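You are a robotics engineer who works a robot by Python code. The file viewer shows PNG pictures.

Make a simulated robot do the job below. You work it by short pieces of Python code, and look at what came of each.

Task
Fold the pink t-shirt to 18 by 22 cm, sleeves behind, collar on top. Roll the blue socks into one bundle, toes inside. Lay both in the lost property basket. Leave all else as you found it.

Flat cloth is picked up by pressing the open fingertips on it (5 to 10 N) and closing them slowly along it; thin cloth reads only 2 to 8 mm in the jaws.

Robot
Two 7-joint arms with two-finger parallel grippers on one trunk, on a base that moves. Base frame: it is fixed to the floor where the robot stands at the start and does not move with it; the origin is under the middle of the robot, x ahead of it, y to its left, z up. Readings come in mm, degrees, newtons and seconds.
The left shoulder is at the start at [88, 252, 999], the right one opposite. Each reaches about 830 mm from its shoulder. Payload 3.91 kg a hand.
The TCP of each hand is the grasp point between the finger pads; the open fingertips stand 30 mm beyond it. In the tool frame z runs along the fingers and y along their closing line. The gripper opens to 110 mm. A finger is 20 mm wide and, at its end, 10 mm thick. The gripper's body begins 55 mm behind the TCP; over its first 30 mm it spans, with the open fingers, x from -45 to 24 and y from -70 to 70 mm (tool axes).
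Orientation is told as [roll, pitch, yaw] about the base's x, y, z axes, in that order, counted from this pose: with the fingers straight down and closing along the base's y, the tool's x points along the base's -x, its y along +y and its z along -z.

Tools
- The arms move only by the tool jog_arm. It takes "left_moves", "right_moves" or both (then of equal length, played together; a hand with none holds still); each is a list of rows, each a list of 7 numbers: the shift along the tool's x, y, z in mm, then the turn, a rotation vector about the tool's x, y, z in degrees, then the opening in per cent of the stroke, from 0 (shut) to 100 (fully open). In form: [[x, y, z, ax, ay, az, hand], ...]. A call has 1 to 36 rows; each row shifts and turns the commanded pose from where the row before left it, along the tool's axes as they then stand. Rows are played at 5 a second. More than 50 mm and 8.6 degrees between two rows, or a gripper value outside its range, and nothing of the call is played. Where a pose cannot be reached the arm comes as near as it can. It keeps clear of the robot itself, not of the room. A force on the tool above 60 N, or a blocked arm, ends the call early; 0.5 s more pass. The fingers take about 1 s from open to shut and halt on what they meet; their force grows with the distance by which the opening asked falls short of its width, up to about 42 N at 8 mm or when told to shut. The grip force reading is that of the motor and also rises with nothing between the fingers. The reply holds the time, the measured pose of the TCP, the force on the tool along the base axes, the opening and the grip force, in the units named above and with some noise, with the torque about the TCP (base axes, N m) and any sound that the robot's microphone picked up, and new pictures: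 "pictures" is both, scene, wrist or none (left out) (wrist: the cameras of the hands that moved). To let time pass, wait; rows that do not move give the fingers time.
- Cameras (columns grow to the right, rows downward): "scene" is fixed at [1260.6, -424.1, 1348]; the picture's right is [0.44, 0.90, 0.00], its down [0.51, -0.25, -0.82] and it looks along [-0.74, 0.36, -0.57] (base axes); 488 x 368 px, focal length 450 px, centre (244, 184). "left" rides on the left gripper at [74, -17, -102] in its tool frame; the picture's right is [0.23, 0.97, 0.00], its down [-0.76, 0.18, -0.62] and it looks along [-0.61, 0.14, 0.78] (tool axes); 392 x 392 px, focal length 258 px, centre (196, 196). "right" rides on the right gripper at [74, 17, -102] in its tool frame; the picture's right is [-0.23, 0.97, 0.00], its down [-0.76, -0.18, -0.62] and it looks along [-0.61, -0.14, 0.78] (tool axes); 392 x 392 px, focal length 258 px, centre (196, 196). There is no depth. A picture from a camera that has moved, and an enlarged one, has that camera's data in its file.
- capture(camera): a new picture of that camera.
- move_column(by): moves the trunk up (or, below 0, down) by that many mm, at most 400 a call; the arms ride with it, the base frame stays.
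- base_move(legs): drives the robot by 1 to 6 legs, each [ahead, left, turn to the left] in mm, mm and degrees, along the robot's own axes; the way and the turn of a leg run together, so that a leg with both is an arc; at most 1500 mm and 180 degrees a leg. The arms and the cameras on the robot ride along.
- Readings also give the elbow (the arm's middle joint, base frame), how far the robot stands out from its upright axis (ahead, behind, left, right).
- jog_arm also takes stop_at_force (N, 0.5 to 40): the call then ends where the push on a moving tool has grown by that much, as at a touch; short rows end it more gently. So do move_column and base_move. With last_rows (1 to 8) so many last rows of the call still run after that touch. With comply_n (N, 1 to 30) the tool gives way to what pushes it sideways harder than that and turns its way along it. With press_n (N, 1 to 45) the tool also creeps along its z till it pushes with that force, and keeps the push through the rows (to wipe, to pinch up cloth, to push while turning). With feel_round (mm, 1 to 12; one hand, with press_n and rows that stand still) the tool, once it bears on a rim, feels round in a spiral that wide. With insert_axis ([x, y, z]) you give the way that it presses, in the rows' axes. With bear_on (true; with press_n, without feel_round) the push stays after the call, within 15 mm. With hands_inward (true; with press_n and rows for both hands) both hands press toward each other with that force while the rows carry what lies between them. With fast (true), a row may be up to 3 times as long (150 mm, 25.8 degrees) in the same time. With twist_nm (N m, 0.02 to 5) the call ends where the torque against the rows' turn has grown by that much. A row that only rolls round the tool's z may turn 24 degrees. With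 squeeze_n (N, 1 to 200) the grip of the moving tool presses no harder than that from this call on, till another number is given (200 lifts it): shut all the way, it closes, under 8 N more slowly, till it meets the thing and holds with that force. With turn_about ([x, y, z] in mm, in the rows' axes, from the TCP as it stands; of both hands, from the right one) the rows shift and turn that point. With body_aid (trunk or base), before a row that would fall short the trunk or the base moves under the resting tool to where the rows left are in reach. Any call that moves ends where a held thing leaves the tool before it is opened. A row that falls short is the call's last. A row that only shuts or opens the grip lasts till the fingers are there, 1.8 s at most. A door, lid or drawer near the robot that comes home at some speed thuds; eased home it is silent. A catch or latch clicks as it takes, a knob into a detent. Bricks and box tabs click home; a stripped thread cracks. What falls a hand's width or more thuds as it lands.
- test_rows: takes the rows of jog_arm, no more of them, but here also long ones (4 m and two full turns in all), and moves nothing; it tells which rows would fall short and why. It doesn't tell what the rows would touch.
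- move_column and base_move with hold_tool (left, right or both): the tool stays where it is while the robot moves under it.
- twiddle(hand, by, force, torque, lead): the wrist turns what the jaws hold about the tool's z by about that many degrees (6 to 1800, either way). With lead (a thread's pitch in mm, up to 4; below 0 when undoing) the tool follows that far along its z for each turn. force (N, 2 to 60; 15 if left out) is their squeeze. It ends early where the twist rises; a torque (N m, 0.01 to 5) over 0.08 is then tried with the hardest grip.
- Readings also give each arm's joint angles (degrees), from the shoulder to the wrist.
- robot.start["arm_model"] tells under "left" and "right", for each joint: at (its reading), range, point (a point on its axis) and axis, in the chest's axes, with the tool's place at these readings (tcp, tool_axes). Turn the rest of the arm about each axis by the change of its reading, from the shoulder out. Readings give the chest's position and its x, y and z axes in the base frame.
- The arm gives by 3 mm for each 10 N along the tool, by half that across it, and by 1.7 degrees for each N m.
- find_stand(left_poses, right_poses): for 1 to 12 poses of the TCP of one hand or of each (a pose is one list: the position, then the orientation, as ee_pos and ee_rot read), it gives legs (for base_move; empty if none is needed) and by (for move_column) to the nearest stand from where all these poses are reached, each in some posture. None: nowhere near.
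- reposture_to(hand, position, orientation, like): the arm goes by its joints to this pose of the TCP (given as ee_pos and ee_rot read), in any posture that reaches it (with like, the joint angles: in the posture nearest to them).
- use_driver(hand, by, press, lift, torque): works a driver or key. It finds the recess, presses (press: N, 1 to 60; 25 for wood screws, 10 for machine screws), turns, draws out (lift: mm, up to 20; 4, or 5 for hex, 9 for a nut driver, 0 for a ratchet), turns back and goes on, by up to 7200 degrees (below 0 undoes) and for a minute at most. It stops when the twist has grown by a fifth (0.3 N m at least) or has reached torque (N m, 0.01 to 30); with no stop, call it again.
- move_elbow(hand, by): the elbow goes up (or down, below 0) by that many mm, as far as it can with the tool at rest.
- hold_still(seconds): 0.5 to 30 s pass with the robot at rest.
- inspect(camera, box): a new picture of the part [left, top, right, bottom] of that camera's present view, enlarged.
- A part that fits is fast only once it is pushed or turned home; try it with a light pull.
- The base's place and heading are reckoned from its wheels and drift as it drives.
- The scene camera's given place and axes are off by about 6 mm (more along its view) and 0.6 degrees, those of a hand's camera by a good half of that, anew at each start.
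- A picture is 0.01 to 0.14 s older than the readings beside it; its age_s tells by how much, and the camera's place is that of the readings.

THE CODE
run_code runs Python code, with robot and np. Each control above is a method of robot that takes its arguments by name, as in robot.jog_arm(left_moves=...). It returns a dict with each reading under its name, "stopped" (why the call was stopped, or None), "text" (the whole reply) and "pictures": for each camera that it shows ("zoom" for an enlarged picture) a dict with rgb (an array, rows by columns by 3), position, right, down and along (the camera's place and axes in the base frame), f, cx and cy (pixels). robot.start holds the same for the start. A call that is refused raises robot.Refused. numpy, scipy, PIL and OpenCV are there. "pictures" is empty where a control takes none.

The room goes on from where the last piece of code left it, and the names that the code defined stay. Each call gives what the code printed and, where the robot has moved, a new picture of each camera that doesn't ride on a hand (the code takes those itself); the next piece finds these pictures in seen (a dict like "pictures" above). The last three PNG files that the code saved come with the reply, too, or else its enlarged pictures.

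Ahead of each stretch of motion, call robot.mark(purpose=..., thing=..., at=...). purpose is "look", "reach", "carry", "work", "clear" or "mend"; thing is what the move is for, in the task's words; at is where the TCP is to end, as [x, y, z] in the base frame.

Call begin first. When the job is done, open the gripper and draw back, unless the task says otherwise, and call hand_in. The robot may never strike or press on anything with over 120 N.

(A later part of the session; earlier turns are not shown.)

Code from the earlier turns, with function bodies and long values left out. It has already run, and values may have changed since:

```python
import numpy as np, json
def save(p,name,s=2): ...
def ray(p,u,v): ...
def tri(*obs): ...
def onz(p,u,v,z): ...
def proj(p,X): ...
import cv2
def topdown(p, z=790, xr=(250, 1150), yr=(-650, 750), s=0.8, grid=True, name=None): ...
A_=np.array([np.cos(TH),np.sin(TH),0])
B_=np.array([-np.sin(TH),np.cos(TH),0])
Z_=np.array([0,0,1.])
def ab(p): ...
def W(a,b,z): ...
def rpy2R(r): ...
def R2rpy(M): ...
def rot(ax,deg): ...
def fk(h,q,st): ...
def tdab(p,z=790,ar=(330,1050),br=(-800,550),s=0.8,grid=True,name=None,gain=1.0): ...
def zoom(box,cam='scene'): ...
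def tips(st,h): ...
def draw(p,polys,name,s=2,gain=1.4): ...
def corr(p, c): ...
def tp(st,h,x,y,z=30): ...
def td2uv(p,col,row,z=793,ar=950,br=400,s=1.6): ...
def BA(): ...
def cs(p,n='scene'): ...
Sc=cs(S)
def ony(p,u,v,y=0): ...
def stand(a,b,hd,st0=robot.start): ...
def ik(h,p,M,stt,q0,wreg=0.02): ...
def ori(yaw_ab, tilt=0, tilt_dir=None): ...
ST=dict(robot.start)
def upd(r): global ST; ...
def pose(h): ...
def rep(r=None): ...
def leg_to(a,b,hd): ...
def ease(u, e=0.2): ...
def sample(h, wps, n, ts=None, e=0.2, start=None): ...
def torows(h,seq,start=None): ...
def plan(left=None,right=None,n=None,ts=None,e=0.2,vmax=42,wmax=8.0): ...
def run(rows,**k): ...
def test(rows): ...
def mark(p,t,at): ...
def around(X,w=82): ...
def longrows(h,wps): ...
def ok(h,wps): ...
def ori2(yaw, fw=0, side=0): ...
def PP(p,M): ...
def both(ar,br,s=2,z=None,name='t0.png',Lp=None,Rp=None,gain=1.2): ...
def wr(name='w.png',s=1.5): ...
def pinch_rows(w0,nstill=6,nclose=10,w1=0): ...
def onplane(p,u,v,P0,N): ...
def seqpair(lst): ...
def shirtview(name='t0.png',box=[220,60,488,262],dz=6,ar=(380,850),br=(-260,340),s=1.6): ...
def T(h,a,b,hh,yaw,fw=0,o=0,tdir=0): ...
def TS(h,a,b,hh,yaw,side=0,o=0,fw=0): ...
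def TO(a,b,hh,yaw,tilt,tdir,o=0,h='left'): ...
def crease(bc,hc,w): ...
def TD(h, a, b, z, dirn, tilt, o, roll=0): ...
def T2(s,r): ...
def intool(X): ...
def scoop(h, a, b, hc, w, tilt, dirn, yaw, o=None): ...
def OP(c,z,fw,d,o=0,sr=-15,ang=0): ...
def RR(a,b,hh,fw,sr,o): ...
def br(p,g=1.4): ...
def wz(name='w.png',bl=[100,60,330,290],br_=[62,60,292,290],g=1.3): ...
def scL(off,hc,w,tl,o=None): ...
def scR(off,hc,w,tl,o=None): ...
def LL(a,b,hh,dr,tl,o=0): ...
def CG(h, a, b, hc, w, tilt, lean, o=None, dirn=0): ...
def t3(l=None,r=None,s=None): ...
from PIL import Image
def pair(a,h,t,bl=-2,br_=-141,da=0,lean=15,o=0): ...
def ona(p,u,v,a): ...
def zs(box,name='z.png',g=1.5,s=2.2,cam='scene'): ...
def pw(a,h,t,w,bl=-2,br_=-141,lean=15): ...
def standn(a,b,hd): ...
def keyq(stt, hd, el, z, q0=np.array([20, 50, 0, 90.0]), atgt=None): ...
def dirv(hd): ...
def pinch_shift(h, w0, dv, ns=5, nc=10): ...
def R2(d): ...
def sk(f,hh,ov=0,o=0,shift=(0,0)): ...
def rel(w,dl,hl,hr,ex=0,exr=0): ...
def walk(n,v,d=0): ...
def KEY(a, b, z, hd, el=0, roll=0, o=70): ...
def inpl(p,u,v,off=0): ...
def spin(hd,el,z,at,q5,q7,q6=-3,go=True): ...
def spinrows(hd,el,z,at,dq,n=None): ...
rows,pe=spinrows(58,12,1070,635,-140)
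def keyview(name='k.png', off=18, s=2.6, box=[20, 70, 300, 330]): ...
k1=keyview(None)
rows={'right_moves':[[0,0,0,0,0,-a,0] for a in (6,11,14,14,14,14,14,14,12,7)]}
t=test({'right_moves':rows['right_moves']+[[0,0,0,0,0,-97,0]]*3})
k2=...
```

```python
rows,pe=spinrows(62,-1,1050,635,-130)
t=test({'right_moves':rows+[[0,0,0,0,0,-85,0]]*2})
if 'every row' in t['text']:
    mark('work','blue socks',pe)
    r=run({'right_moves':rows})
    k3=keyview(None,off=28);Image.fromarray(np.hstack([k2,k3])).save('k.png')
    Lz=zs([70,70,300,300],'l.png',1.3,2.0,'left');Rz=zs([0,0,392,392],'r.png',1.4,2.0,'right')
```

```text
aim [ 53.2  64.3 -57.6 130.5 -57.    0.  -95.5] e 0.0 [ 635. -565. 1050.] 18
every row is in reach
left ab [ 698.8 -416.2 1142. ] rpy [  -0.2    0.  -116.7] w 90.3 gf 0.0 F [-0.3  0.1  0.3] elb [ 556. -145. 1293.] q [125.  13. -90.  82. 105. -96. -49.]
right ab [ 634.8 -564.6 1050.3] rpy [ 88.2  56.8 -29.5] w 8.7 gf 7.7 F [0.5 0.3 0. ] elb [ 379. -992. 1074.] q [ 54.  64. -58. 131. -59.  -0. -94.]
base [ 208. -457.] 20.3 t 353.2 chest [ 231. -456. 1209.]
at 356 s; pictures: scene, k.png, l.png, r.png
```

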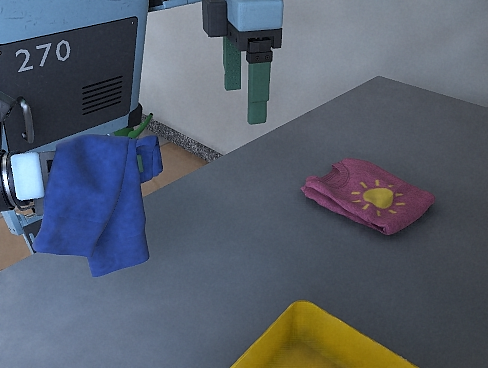

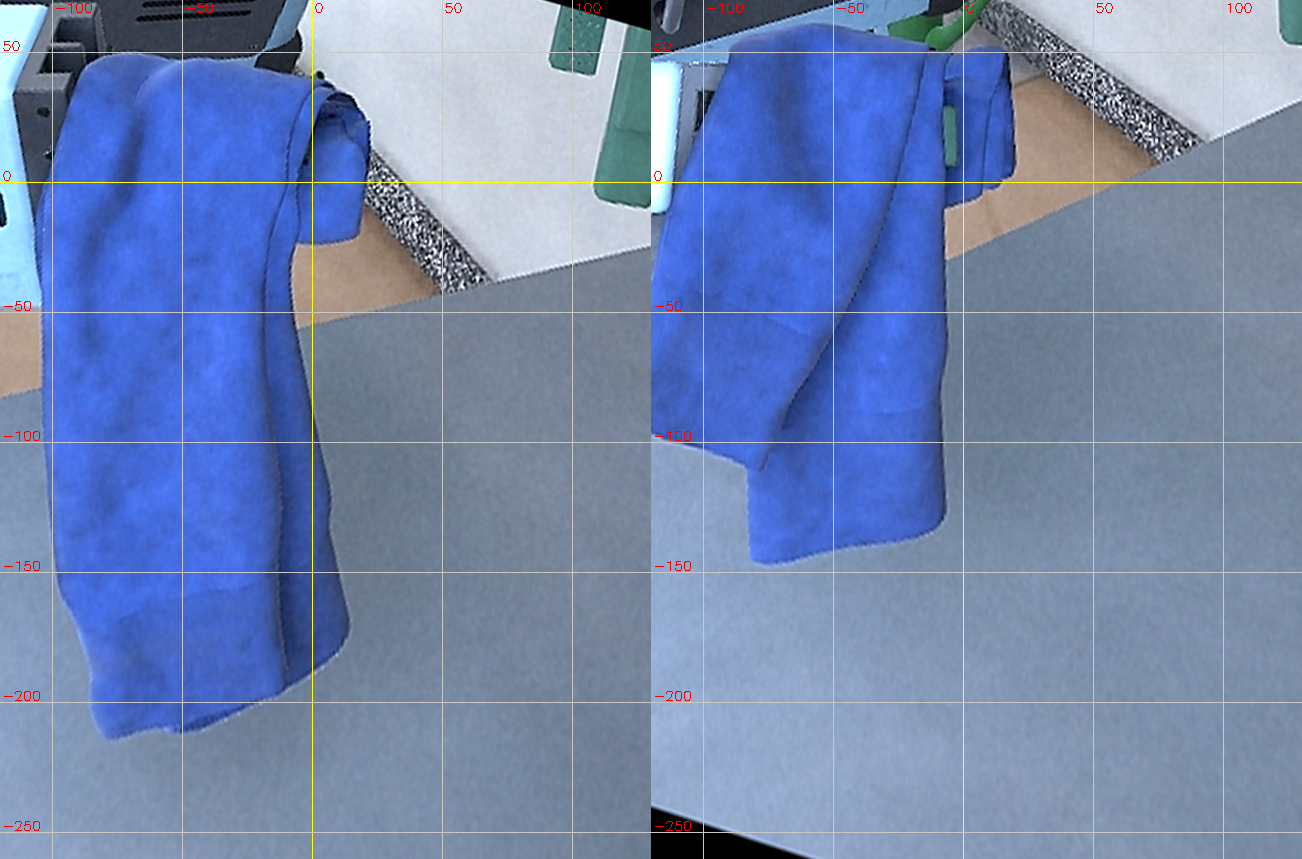

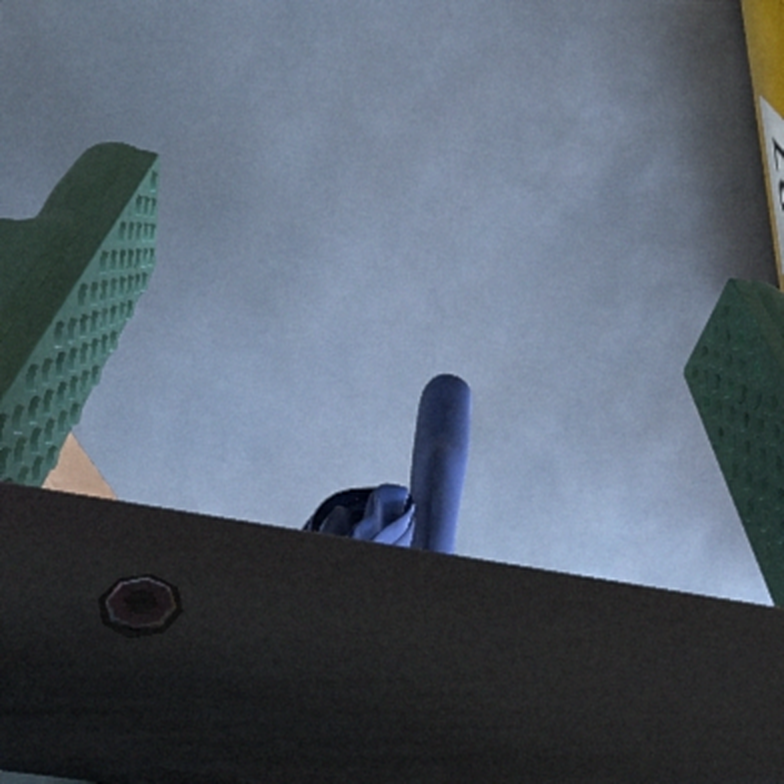

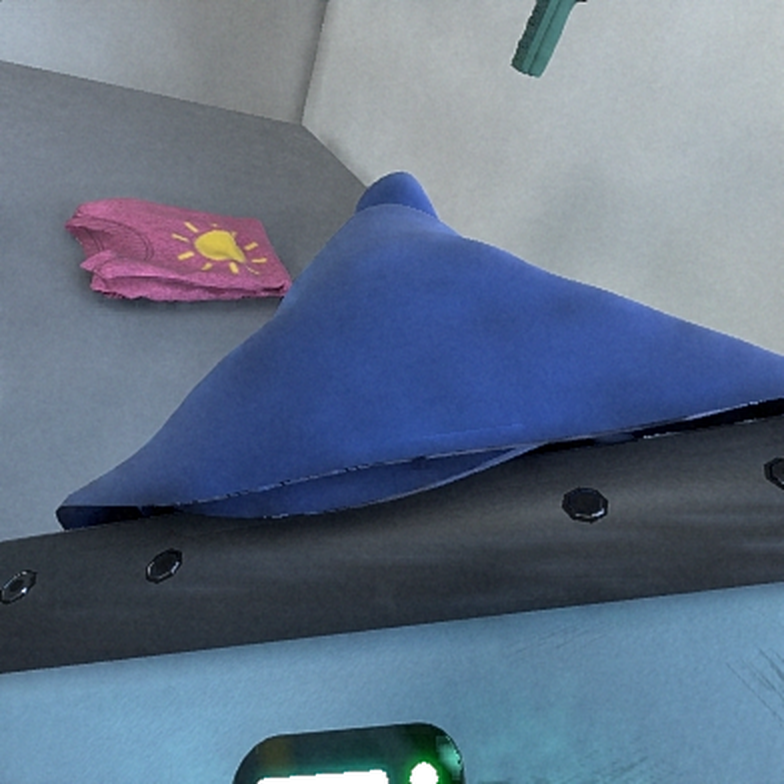

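```python
Z=zs([0,110,220,290],'z.png',1.5,2.4)
p,M=pose('right');print('x',ab(M[:,0]).round(2),'y',ab(M[:,1]).round(2),'z',ab(M[:,2]).round(2))
for hd,el,z,at in [(62,-15,1020,635),(65,-20,1000,635),(70,-25,980,635),(70,-25,1000,650),(75,-30,980,640),(66,-25,960,635)]:
    x,e=keyq(ST,hd,el,z,atgt=at,q0=np.array(ST['right_joint angles'][:4]))
    p,M,pts=fk('right',np.r_[x,-59,0,-94],ST)
    print('  key',hd,el,z,'q',x.round(),'e',round(e,1),'tcp',ab(p).round(),'elb',ab(pts[3]).round(),'x',ab(M[:,0]).round(2),'px',proj(Sc,p).round())
```

```text
x [-0.48  0.27  0.84] y [ 0.74 -0.38  0.55] z [ 0.47  0.88 -0.02]
  key 62 -15 1020 q [ 90.  74. -96. 130.] e 0.0 tcp [ 635. -605. 1020.] elb [  386. -1013.  1159.] x [-0.5   0.48  0.72] px [ 98. 198.]
  key 65 -20 1000 q [ 105.   69. -113.  128.] e 0.0 tcp [ 635. -594. 1000.] elb [  413. -1003.  1179.] x [-0.52  0.52  0.68] px [108. 208.]
  key 70 -25 980 q [ 113.   61. -123.  126.] e 0.0 tcp [ 635. -568.  980.] elb [ 455. -978. 1198.] x [-0.58  0.52  0.63] px [129. 212.]
  key 70 -25 1000 q [ 118.   58. -125.  124.] e 0.0 tcp [ 650. -556. 1000.] elb [ 469. -967. 1216.] x [-0.64  0.52  0.57] px [141. 201.]
  key 75 -30 980 q [ 122.   50. -130.  123.] e 0.0 tcp [ 640. -531.  980.] elb [ 501. -937. 1233.] x [-0.69  0.5   0.53] px [155. 202.]
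  key 66 -25 960 q [ 106.   66. -119.  125.] e 0.0 tcp [ 635. -599.  960.] elb [ 428. -995. 1180.] x [-0.49  0.56  0.67] px [110. 234.]
at 358 s; pictures: z.png
```

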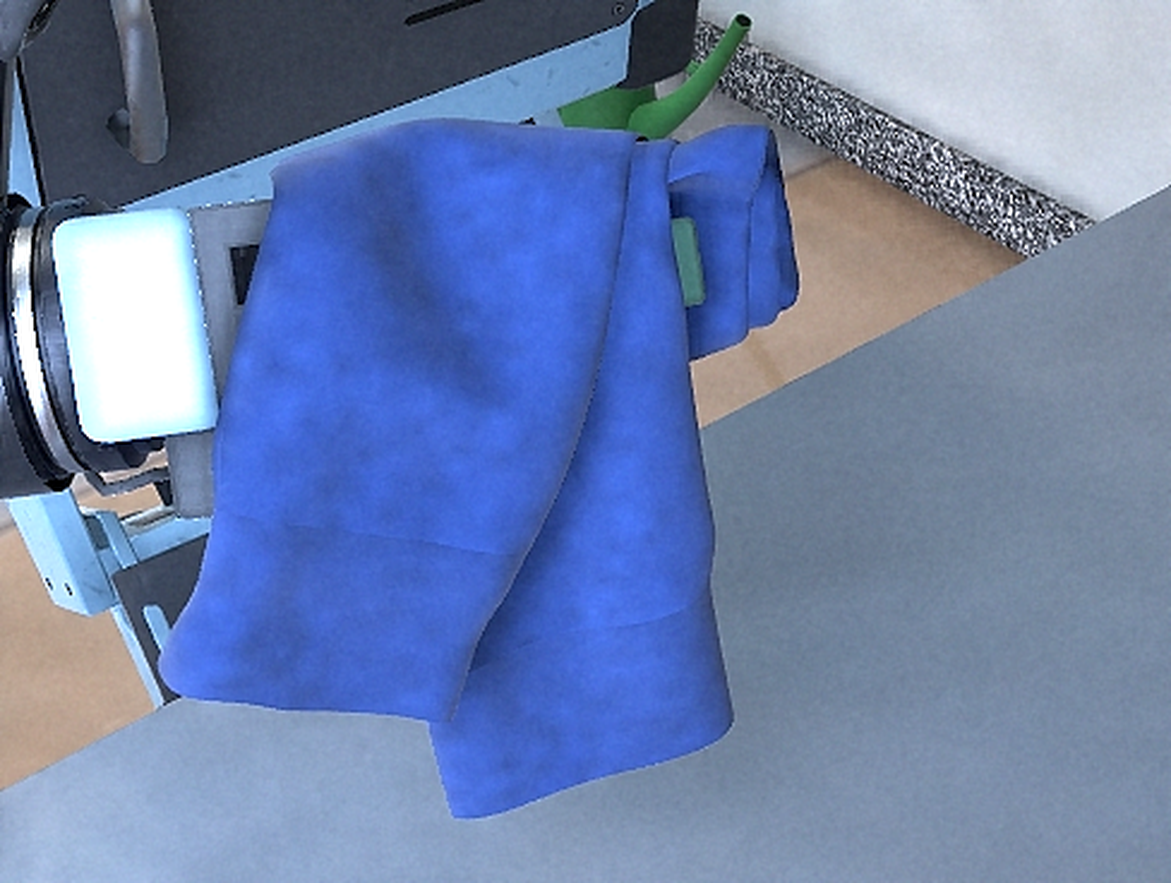

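```python
rows,pe=spinrows(70,-25,1030,650,138)
t=test({'right_moves':rows+[[0,0,0,0,0,-104,0]]*3})
if 'every row' in t['text']:
    mark('mend','blue socks',pe)
    r=run({'right_moves':rows})
    k4=keyview(None,off=28,box=[20,90,300,350]);Image.fromarray(np.hstack([k3,k4])).save('k.png')
    Z=zs([20,110,280,330],'z.png',1.5,2.2);Rz=zs([0,0,392,392],'r.png',1.4,2.0,'right')
```

```text
aim [ 126.2   57.  -128.8  126.3   10.4    0.   -24.7] e 0.0 [ 650. -553. 1030.] 16
every row is in reach
left ab [ 698.9 -416.1 1141.9] rpy [  -0.2    0.  -116.7] w 90.3 gf 0.0 F [-0.4 -0.4  0.3] elb [ 556. -145. 1293.] q [125.  13. -90.  82. 105. -96. -49.]
right ab [ 650.  -552.9 1030.3] rpy [-64.4   6.5 163.2] w 8.7 gf 7.9 F [ 0.3  0.2 -0.2] elb [ 469. -963. 1247.] q [ 127.   57. -130.  126.   11.    0.  -25.]
base [ 208. -457.] 20.3 t 361.4 chest [ 232. -456. 1209.]
at 362 s; pictures: scene, k.png, z.png, r.png
```

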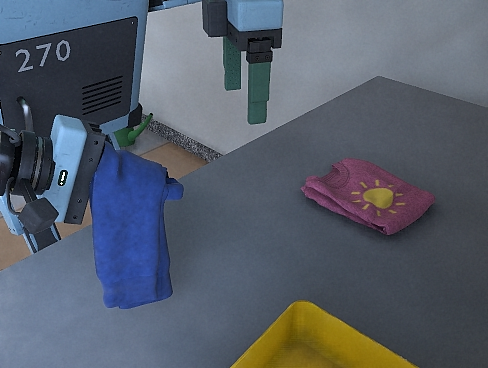

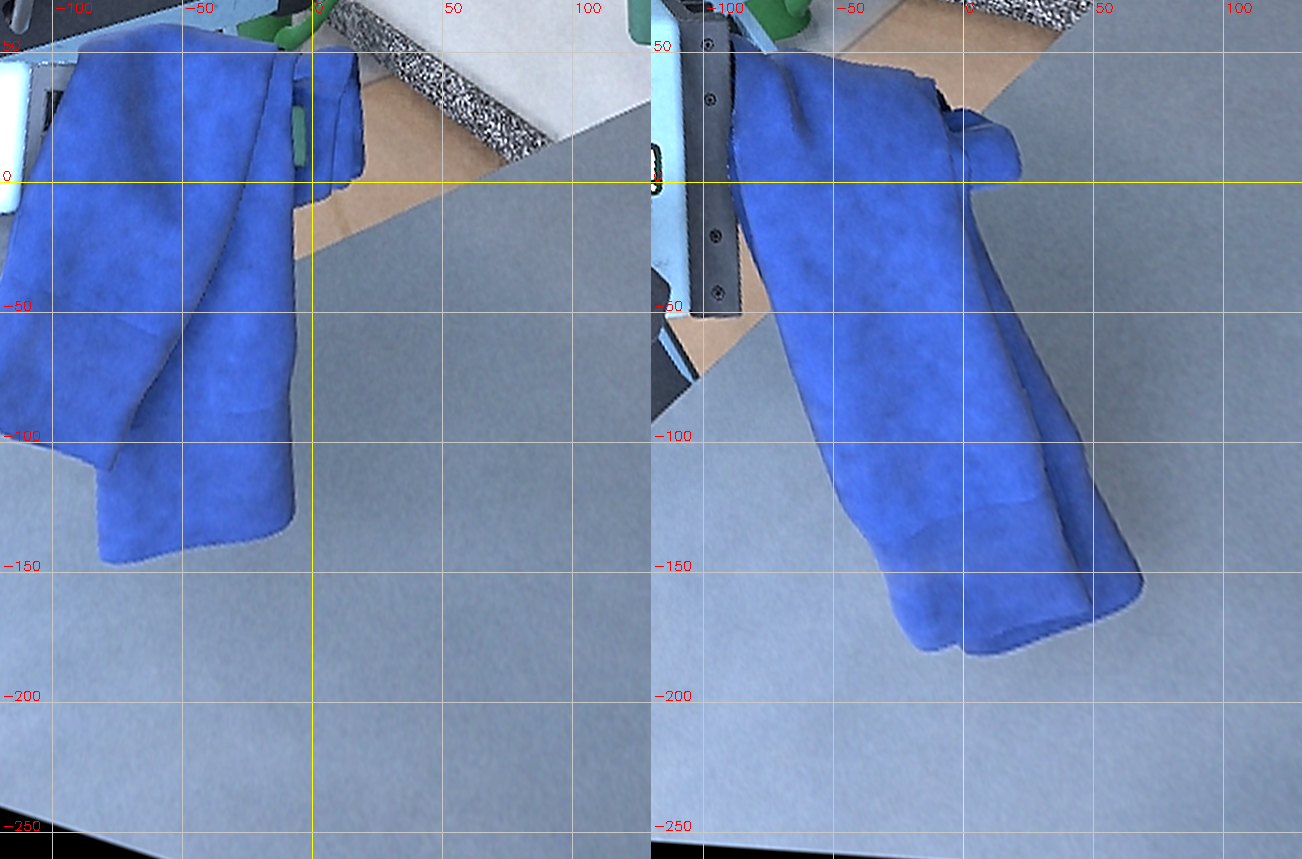

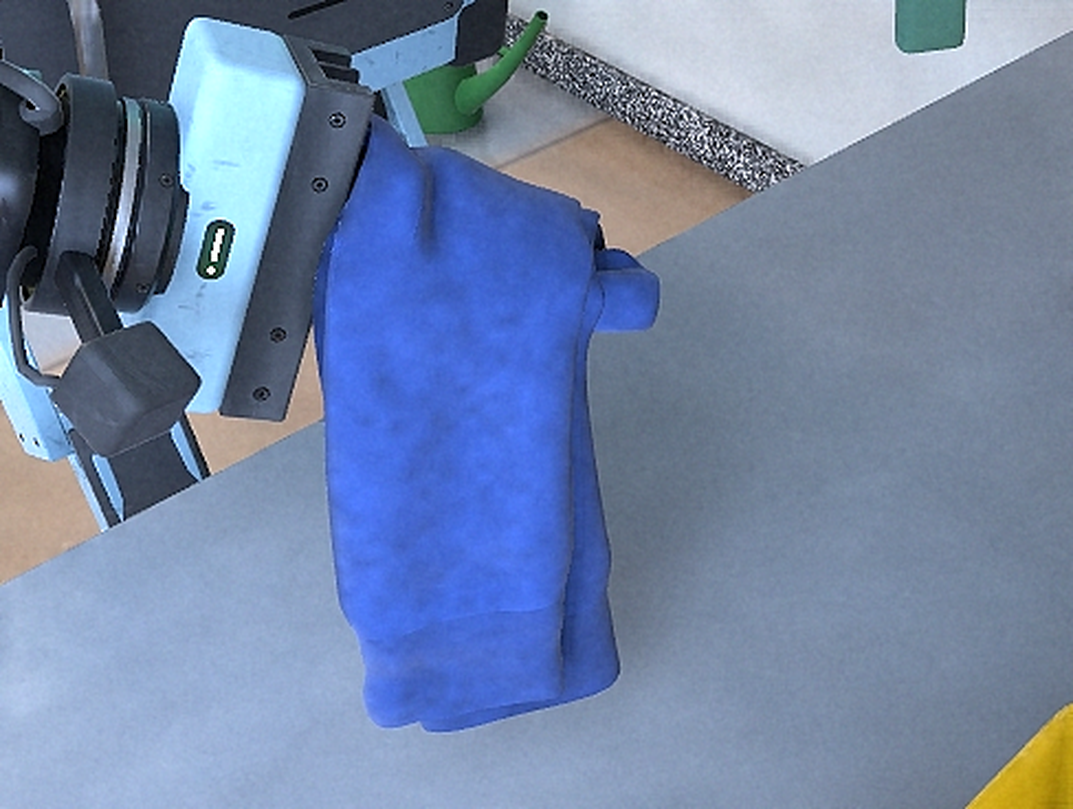

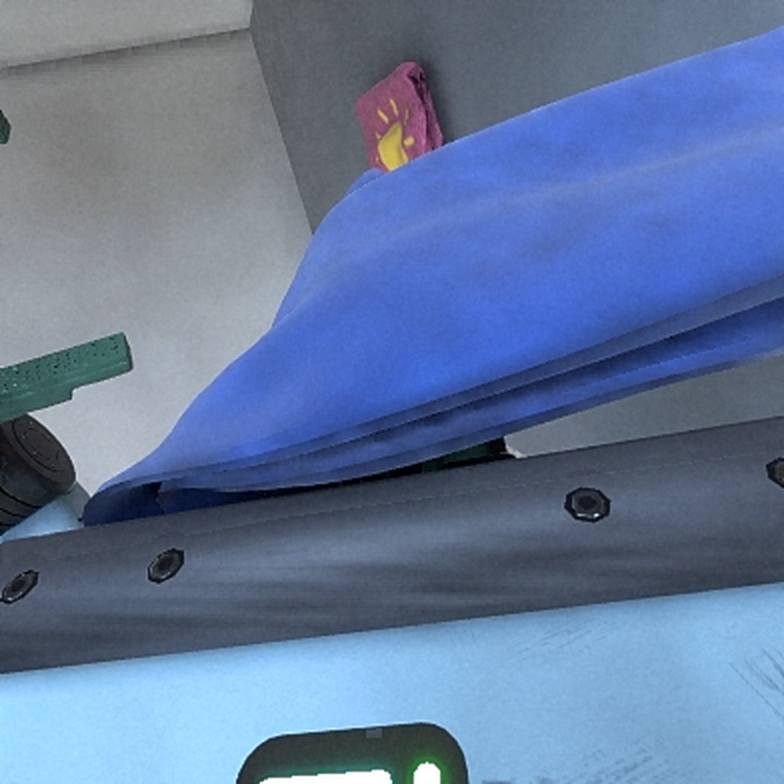

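```python
rows,pe=spinrows(69,-21,1035,648,-135)
t=test({'right_moves':rows+[[0,0,0,0,0,-88,0]]*2})
if 'every row' in t['text']:
    mark('work','blue socks',pe)
    r=run({'right_moves':rows})
    k5=keyview(None,off=28,box=[20,90,300,350]);Image.fromarray(np.hstack([k4,k5])).save('k.png')
    Z=zs([20,110,280,330],'z.png',1.5,2.2);Lz=zs([70,70,300,300],'l.png',1.3,2.0,'left')
```

```text
aim [ 119.    61.1 -121.5  127.2  -56.7    0.   -92.1] e 0.0 [ 648. -557. 1035.] 16
every row is in reach
left ab [ 698.9 -416.3 1142. ] rpy [  -0.2    0.  -116.7] w 90.3 gf 0.2 F [-0.3 -0.1 -0.2] elb [ 556. -145. 1293.] q [125.  13. -90.  82. 105. -96. -49.]
right ab [ 647.2 -557.2 1034.3] rpy [ 63.1  38.3 -38.5] w 8.7 gf 7.5 F [ 0.7 -0.  -0.2] elb [ 454. -978. 1217.] q [ 118.   61. -121.  127.  -59.   -0.  -90.]
base [ 208. -457.] 20.3 t 366.1 chest [ 231. -456. 1209.]
at 366 s; pictures: scene, k.png, z.png, l.png
```

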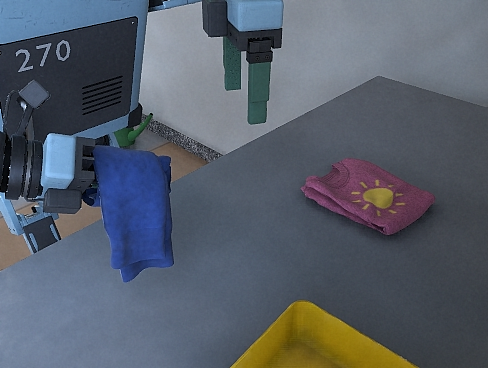

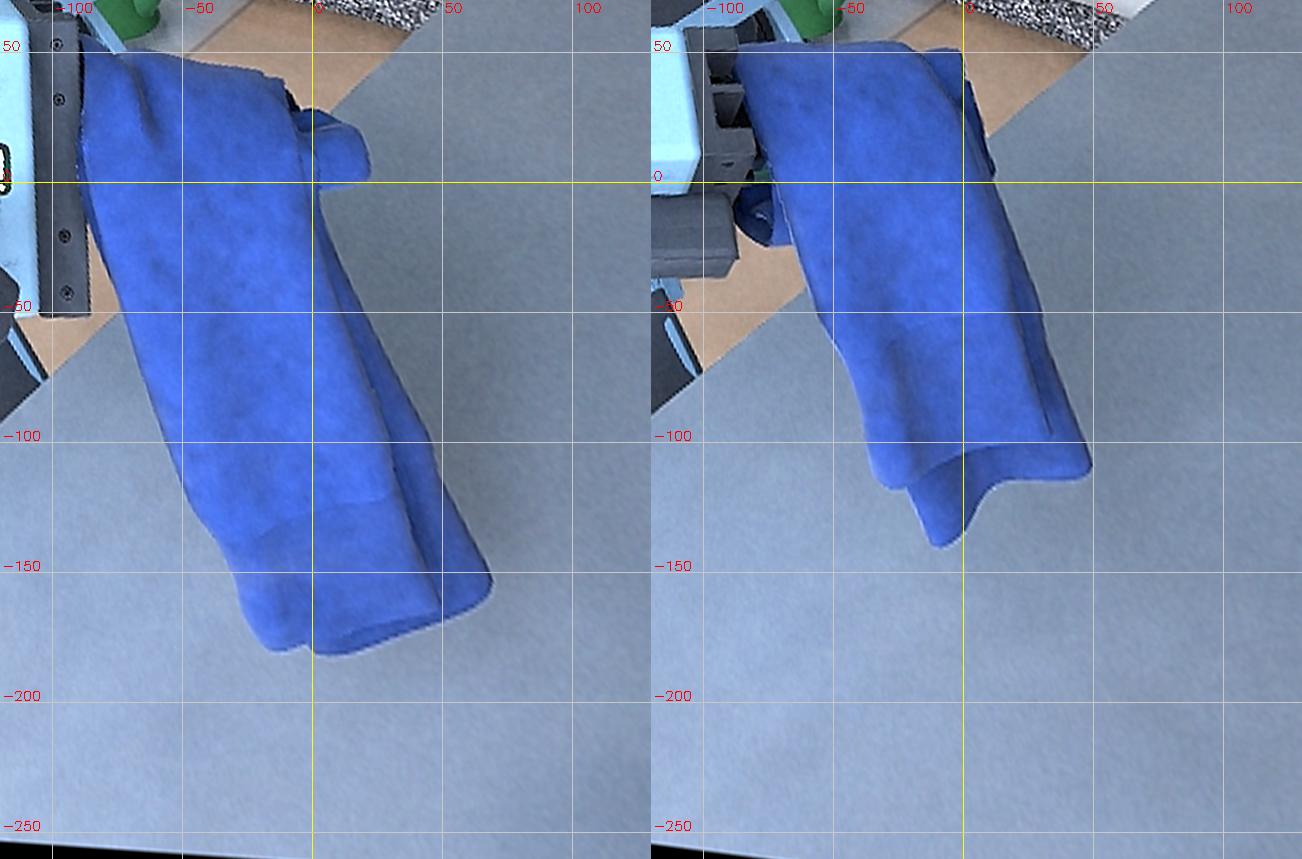

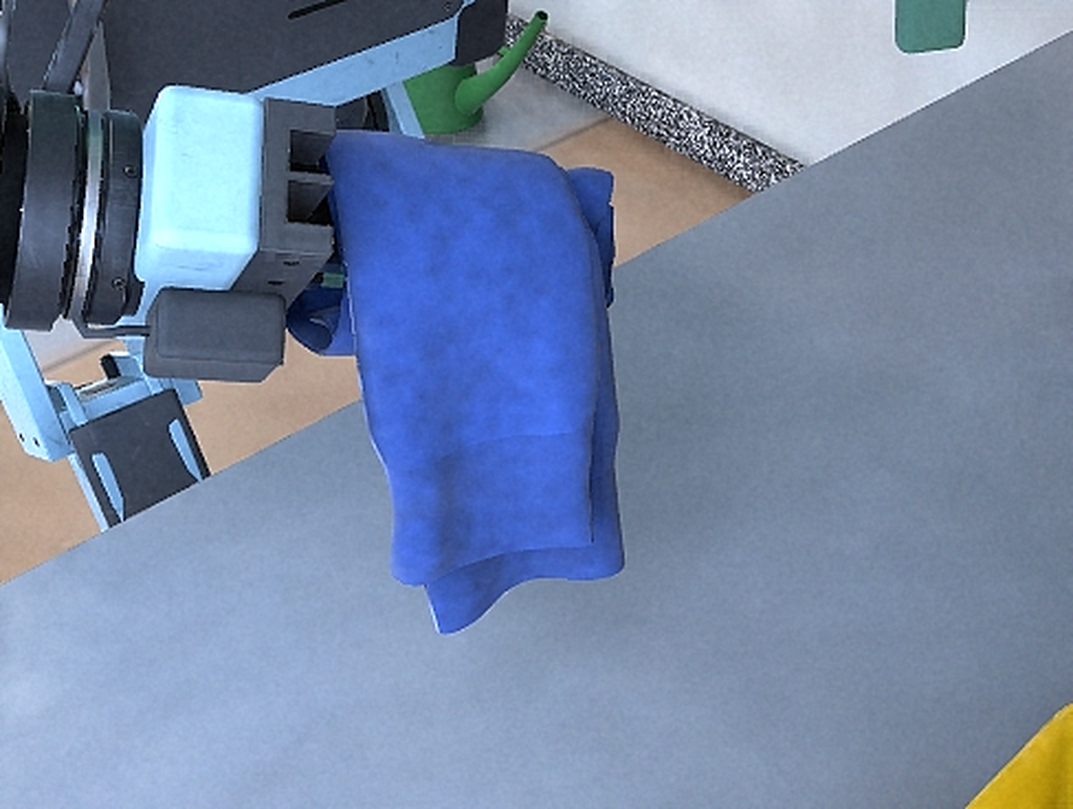

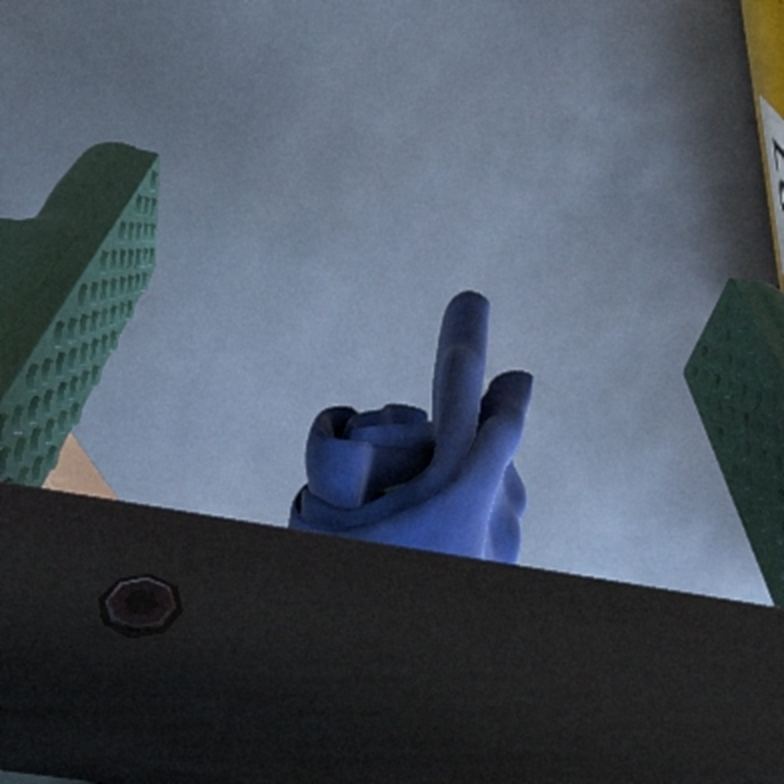

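```python
rows,pe=spinrows(67,-11,1050,645,-178)
t=test({'right_moves':rows})
if 'every row' in t['text']:
    mark('work','blue socks',pe)
    r=run({'right_moves':rows})
    k6=keyview(None,off=28,box=[20,90,300,350]);Image.fromarray(np.hstack([k5,k6])).save('k.png')
    Z=zs([40,110,240,260],'z.png',1.5,2.2);Lz=zs([70,70,300,300],'l.png',1.3,2.0,'left')
    p,M=pose('right');print('x',ab(M[:,0]).round(2),'y',ab(M[:,1]).round(2),'z',ab(M[:,2]).round(2))
```

```text
aim [  92.8   65.7  -94.8  128.4 -147.6    0.  -179.5] e 0.0 [ 645. -555. 1050.] 21
every row is in reach
left ab [ 698.9 -416.1 1141.9] rpy [  -0.2    0.  -116.7] w 90.3 gf 0.0 F [-0.1  0.3  0.2] elb [ 556. -145. 1293.] q [125.  13. -90.  82. 105. -96. -49.]
right ab [ 644.9 -554.4 1049.6] rpy [-73.3 -49.4 144.3] w 8.7 gf 8.0 F [0.6 0.6 0. ] elb [ 429. -991. 1152.] q [  92.   66.  -94.  128. -153.   -0. -174.]
base [ 208. -457.] 20.3 t 370.9 chest [ 232. -456. 1209.]
x [ 0.53 -0.38 -0.76] y [-0.76  0.19 -0.62] z [ 0.38  0.91 -0.19]
at 373 s; pictures: scene, k.png, z.png, l.png
```

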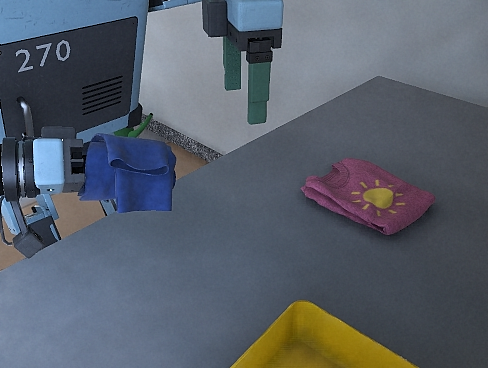

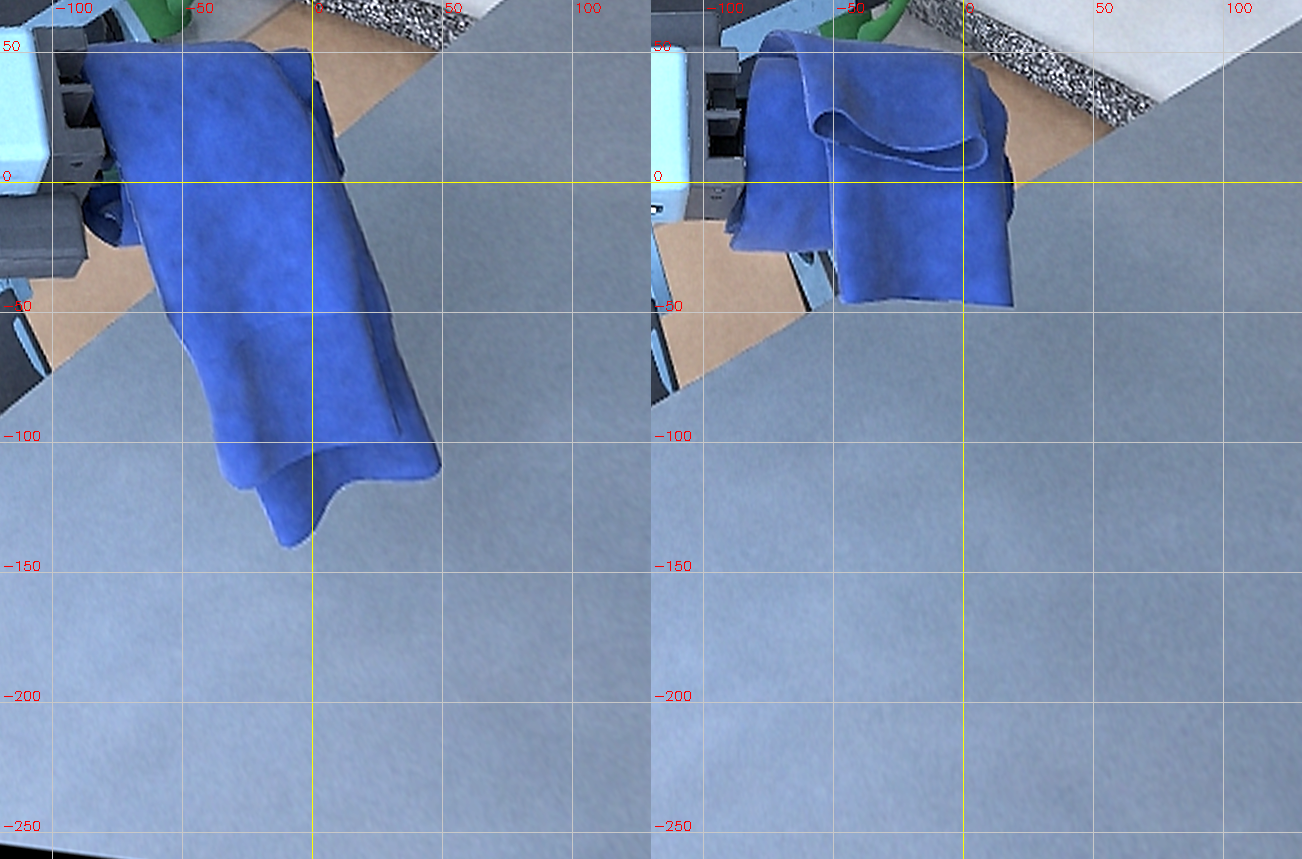

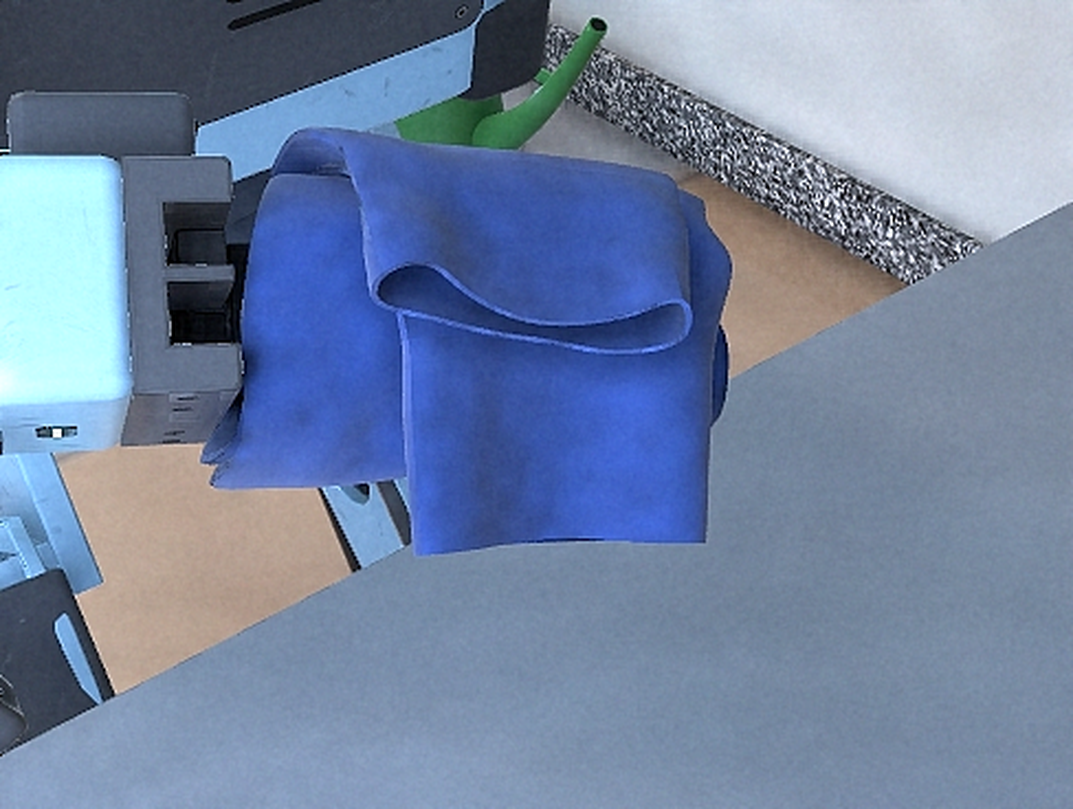

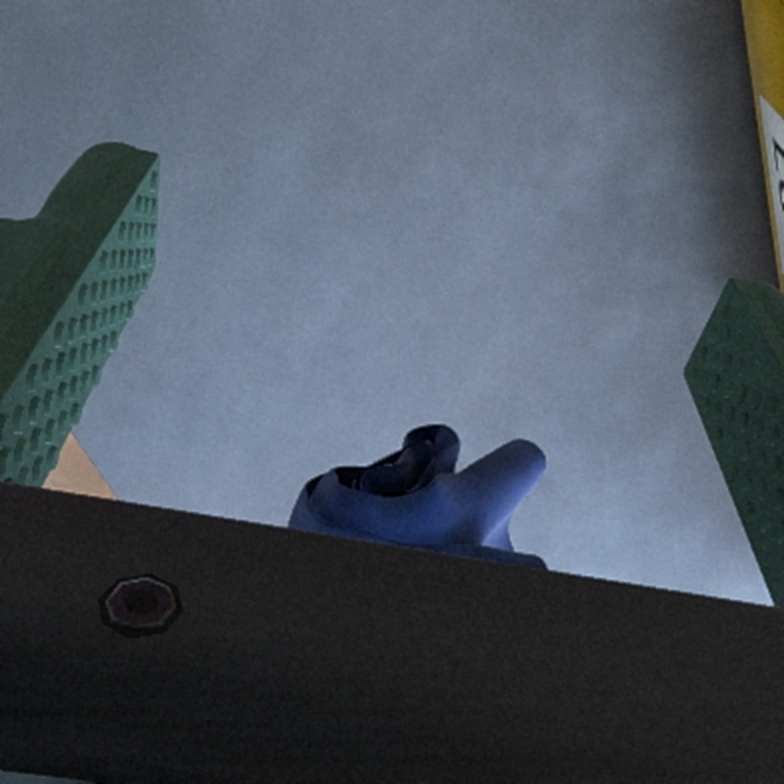

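```python
print({k:v for k,v in ST.items() if 'stand' in k or 'robot' in k or 'column' in k or 'trunk' in k})
print(r['text'][:1500])
pk,Mk=pose('right');dk=Mk[:,2];upk=Z_-dk*(Z_@dk);upk/=np.linalg.norm(upk);rk=np.cross(dk,upk)
print(ab(rk).round(2),ab(upk).round(2))
def HG(c,d,ang,depth,o,back=0):
    # left hand on the roll: c centre on the roll's axis, d axis, ang = side it comes from (clockwise from the top, seen along d), tips 'depth' past the axis
    up=Z_-d*(Z_@d);up/=np.linalg.norm(up);rt=np.cross(d,up)
    z=-(up*np.cos(np.radians(ang))+rt*np.sin(np.radians(ang)))
    M=np.c_[d,np.cross(z,d),z]
    return (c+z*(depth-30-back),M,o)
cK=pk+(30+13)*dk+3*Z_
q=np.array(ST['left_joint angles'])
for ang in (0,-20,-35,-45):
    w=HG(cK,dk,ang,22,100);qq,e,er,pts=ik('left',w[0],w[1],ST,q);print(ang,ab(w[0]).round(),qq.round(),round(e,1),round(er,1),ab(pts[3]).round())
for base in [(300,-660),(300,-690)]:
    S2=standn(*base,20.3)
    for hd,el,ang in [(186,0,30),(186,-10,30),(186,0,20),(160,0,20)]:
        d=rot([0,0,1],hd)@A_*np.cos(np.radians(el))+Z_*np.sin(np.radians(el))
        w=HG(W(925,-795,843),d,ang,22,25);qq,e,er,pts=ik('left',w[0],w[1],S2,q);print(base,hd,el,ang,ab(w[0]).round(),qq.round(),round(e,1),round(er,1),ab(pts[3]).round())
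```

```text
{'trunk travel left (down, up)': [-459.0, 55.0], 'robot x, y, heading': [339.3, -370.0, 20.3], 'stands out': [550.0, 280.0, 360.0, 610.0]}
time: 370.9
left_ee_pos: [793.3, -179.8, 1141.9]
left_ee_rot: [-0.2, 0.0, -98.7]
left_wrist_force: [-0.2, 0.2, 0.2]
left_ft_torque: [-0.02, -0.03, 0.0]
left_width: 90.3
left_grip_force: 0.0
left_joint angles: [125.1, 12.9, -89.8, 82.0, 105.0, -95.9, -49.1]
left_elbow: [574.0, 34.1, 1292.8]
right_ee_pos: [784.7, -328.0, 1049.6]
right_ee_rot: [-73.3, -49.4, 162.3]
right_wrist_force: [0.4, 0.8, 0.0]
right_ft_torque: [-0.07, 0.04, 0.06]
right_width: 8.7
right_grip_force: 8.0
right_joint angles: [92.1, 65.6, -94.2, 128.4, -153.1, -0.2, -174.3]
right_elbow: [714.2, -810.0, 1151.9]
right joints allow a turn about the tool's z of: [360.0, -10.0]
trunk travel left (down, up): [-459.0, 55.0]
robot x, y, heading: [339.3, -370.0, 20.3]
stands out: [550.0, 280.0, 360.0, 610.0]
chest position: [361.0, -361.8, 1209.0]
chest axes: [[0.886, 0.3274, -0.3285], [-0.3466, 0.938, 0.0], [0.3081, 0.1138, 0.9445]]
[ 0.92 -0.39 -0.  ] [0.07 0.17 0.98]
0 [ 662. -514. 1052.] [115.   5. -91.  83. 102. -82. -37.] 0.0 0.0 [ 573. -190. 1235.]
-20 [ 659. -513. 1052.] [113.  12. -90. 102.  80. -72. -21.] 0.0 0.0 [ 570. -151. 1225.]
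-35 [ 658. -513. 1051.] [107.  15. -87. 112.  57. -74. -10.] 0.0 0.0 [ 567. -135. 1190.]
-45 [ 657. -512. 1050.] [102.  16. -87. 118.  42. -76.  -5.] 0.0 0.0 [ 564. -130. 1162.]
(300, -660) 186 0 30 [ 925. -791.  850.] [ 90. -21. -90.  14. 105. -52.  29.] 21.6 4.8 [ 621. -542. 1105.]
(300, -660) 186 -10 30 [ 923. -791.  850.] [ 89. -21. -90.  16.  99. -47.  30.] 8.1 1.6 [ 620. -542. 1101.]
(300, -660) 186 0 20 [ 925. -792.  851.] [ 91. -21. -90.  18.  94. -56.  39.] 29.5 6.7 [ 623. -542. 1110.]
(300, -660) 160 0 20 [ 926. -792.  851.] [ 92. -21. -90.  17.  98. -61.  12.] 43.6 10.5 [ 624. -542. 1113.]
(300, -690) 186 0 30 [ 925. -791.  850.] [ 90. -20. -90.  11. 108. -56.  25.] 13.5 3.1 [ 624. -568. 1106.]
(300, -690) 186 -10 30 [ 923. -791.  850.] [ 90. -18. -93.  18. 103. -48.  28.] 0.0 0.0 [ 628. -554. 1101.]
(300, -690) 186 0 20 [ 925. -792.  851.] [ 92. -21. -90.  14.  97. -59.  34.] 20.3 4.8 [ 624. -572. 1112.]
(300, -690) 160 0 20 [ 926. -792.  851.] [ 92. -21. -90.  13. 100. -64.   7.] 35.1 8.7 [ 625. -572. 1115.]
at 373 s; pictures: none, as the robot has not moved
```

```python
ANG=-45
axp=lambda s,o=0: pk+(30+s)*dk+3*Z_+o*(upk*np.cos(np.radians(ANG+90))+rk*np.sin(np.radians(ANG+90)))
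L=[HG(axp(95,4),dk,-25,24,104,back=22),HG(axp(50,5),dk,-43,24,108,back=3),HG(axp(14,5),dk,ANG,24,108)]
rows=plan(left=L,n=11);print(np.abs(np.array(rows['left_moves'])).max(0))
t=test(rows)
if 'every row' in t['text']:
    mark('reach','blue socks',L[-1][0])
    r=run(rows)
    Z=zs([60,90,260,240],'z.png',1.5,2.2);Lz=zs([0,30,392,392],'l.png',1.3,2.2,'left')
```

```text
[20.979  4.376 23.543  6.249  2.186  1.362 98.182]
every row is in reach
left ab [ 662.3 -513.3 1052.8] rpy [  45.3  -11.  -113.1] w 106.3 gf 0.0 F [-0.1 -0.3  0. ] elb [ 566. -130. 1212.] q [111.  16. -95. 117.  45. -69.   1.]
right ab [ 645.  -554.3 1049.6] rpy [-73.2 -49.6 144.1] w 8.7 gf 8.1 F [0.2 0.6 0.2] elb [ 429. -991. 1152.] q [  92.   66.  -94.  128. -153.   -0. -174.]
base [ 208. -457.] 20.3 t 375.6 chest [ 231. -456. 1209.]
at 376 s; pictures: scene, z.png, l.png
```

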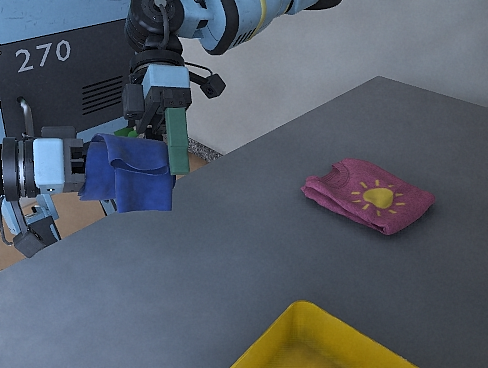

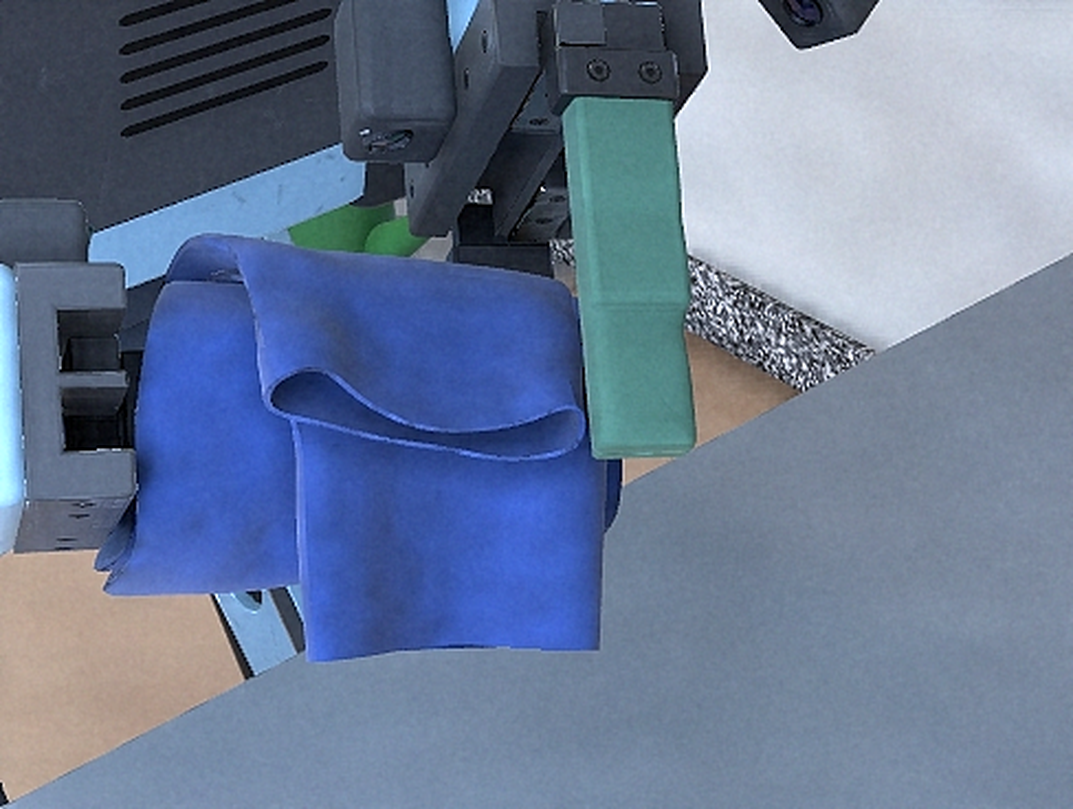

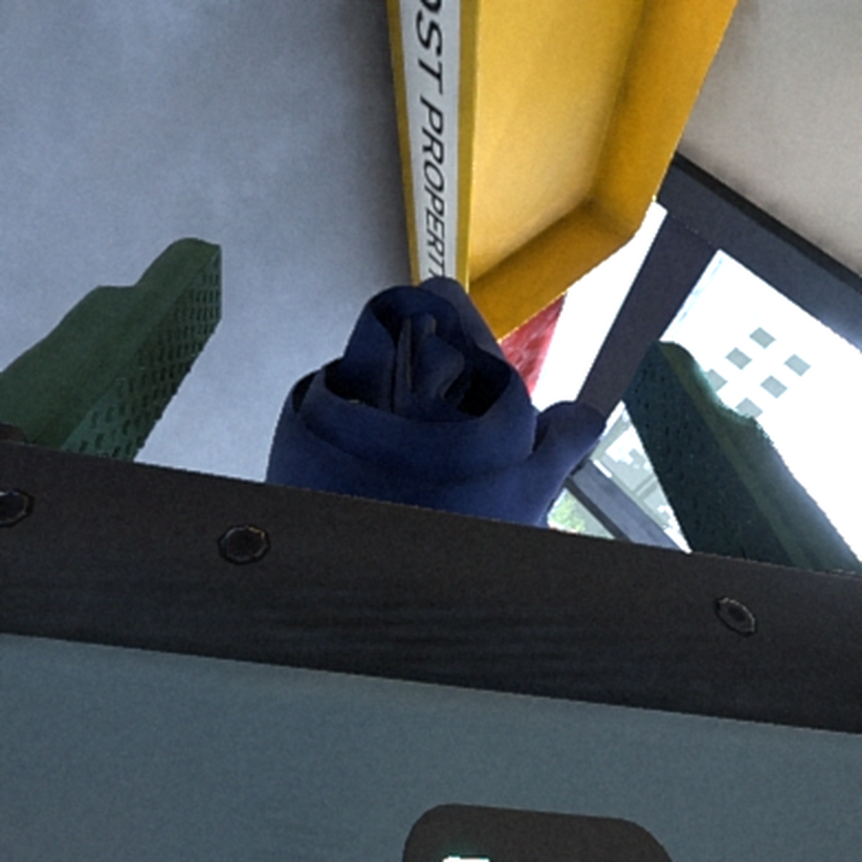

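```python
Zc=cs(Z);im=cv2.resize(np.clip(Z['rgb']*1.5,0,255).astype(np.uint8),None,fx=2.2,fy=2.2,interpolation=cv2.INTER_CUBIC)
pL,ML=pose('left');wL=ST['left_width']
def dl(P,Q,c):
    u=proj(Zc,P-7*B_)*2.2;v=proj(Zc,Q-7*B_)*2.2;cv2.line(im,tuple(int(x) for x in u),tuple(int(x) for x in v),c,1)
for sg in (-1,1):
    for x in (-10,10):
        for w_,c in ((wL/2+10,(255,255,0)),(9,(255,0,0))):
            dl(pL+ML@np.array([x,sg*w_,30]),pL+ML@np.array([x,sg*w_,0]),c)
for f in tips(ST,'right'):
    for i in range(4): dl(f[i],f[(i+1)%4],(0,255,0))
for x in (-45,24):
    for y in (-70,70): dl(pk+Mk@np.array([x,y,-55]),pk+Mk@np.array([x,y,-85]),(0,255,255))
dl(pk+Mk@np.array([-45,-70,-55]),pk+Mk@np.array([24,-70,-55]),(0,255,255))
Image.fromarray(im).save('z.png')
print('station of left tcp',round((pL-pk)@dk-30,1))
Lc=cs(Lz,'left');im2=cv2.resize(np.clip(Lz['rgb']*1.8,0,255).astype(np.uint8),None,fx=2.2,fy=2.2,interpolation=cv2.INTER_CUBIC)
for f in tips(ST,'right'):
    for i in range(4):
        u=proj(Lc,f[i]+3*Z_)*2.2;v=proj(Lc,f[(i+1)%4]+3*Z_)*2.2;cv2.line(im2,tuple(int(x) for x in u),tuple(int(x) for x in v),(0,255,0),1)
Image.fromarray(im2).save('l.png')
```

```text
station of left tcp 13.3
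at 376 s; pictures: z.png, l.png
```

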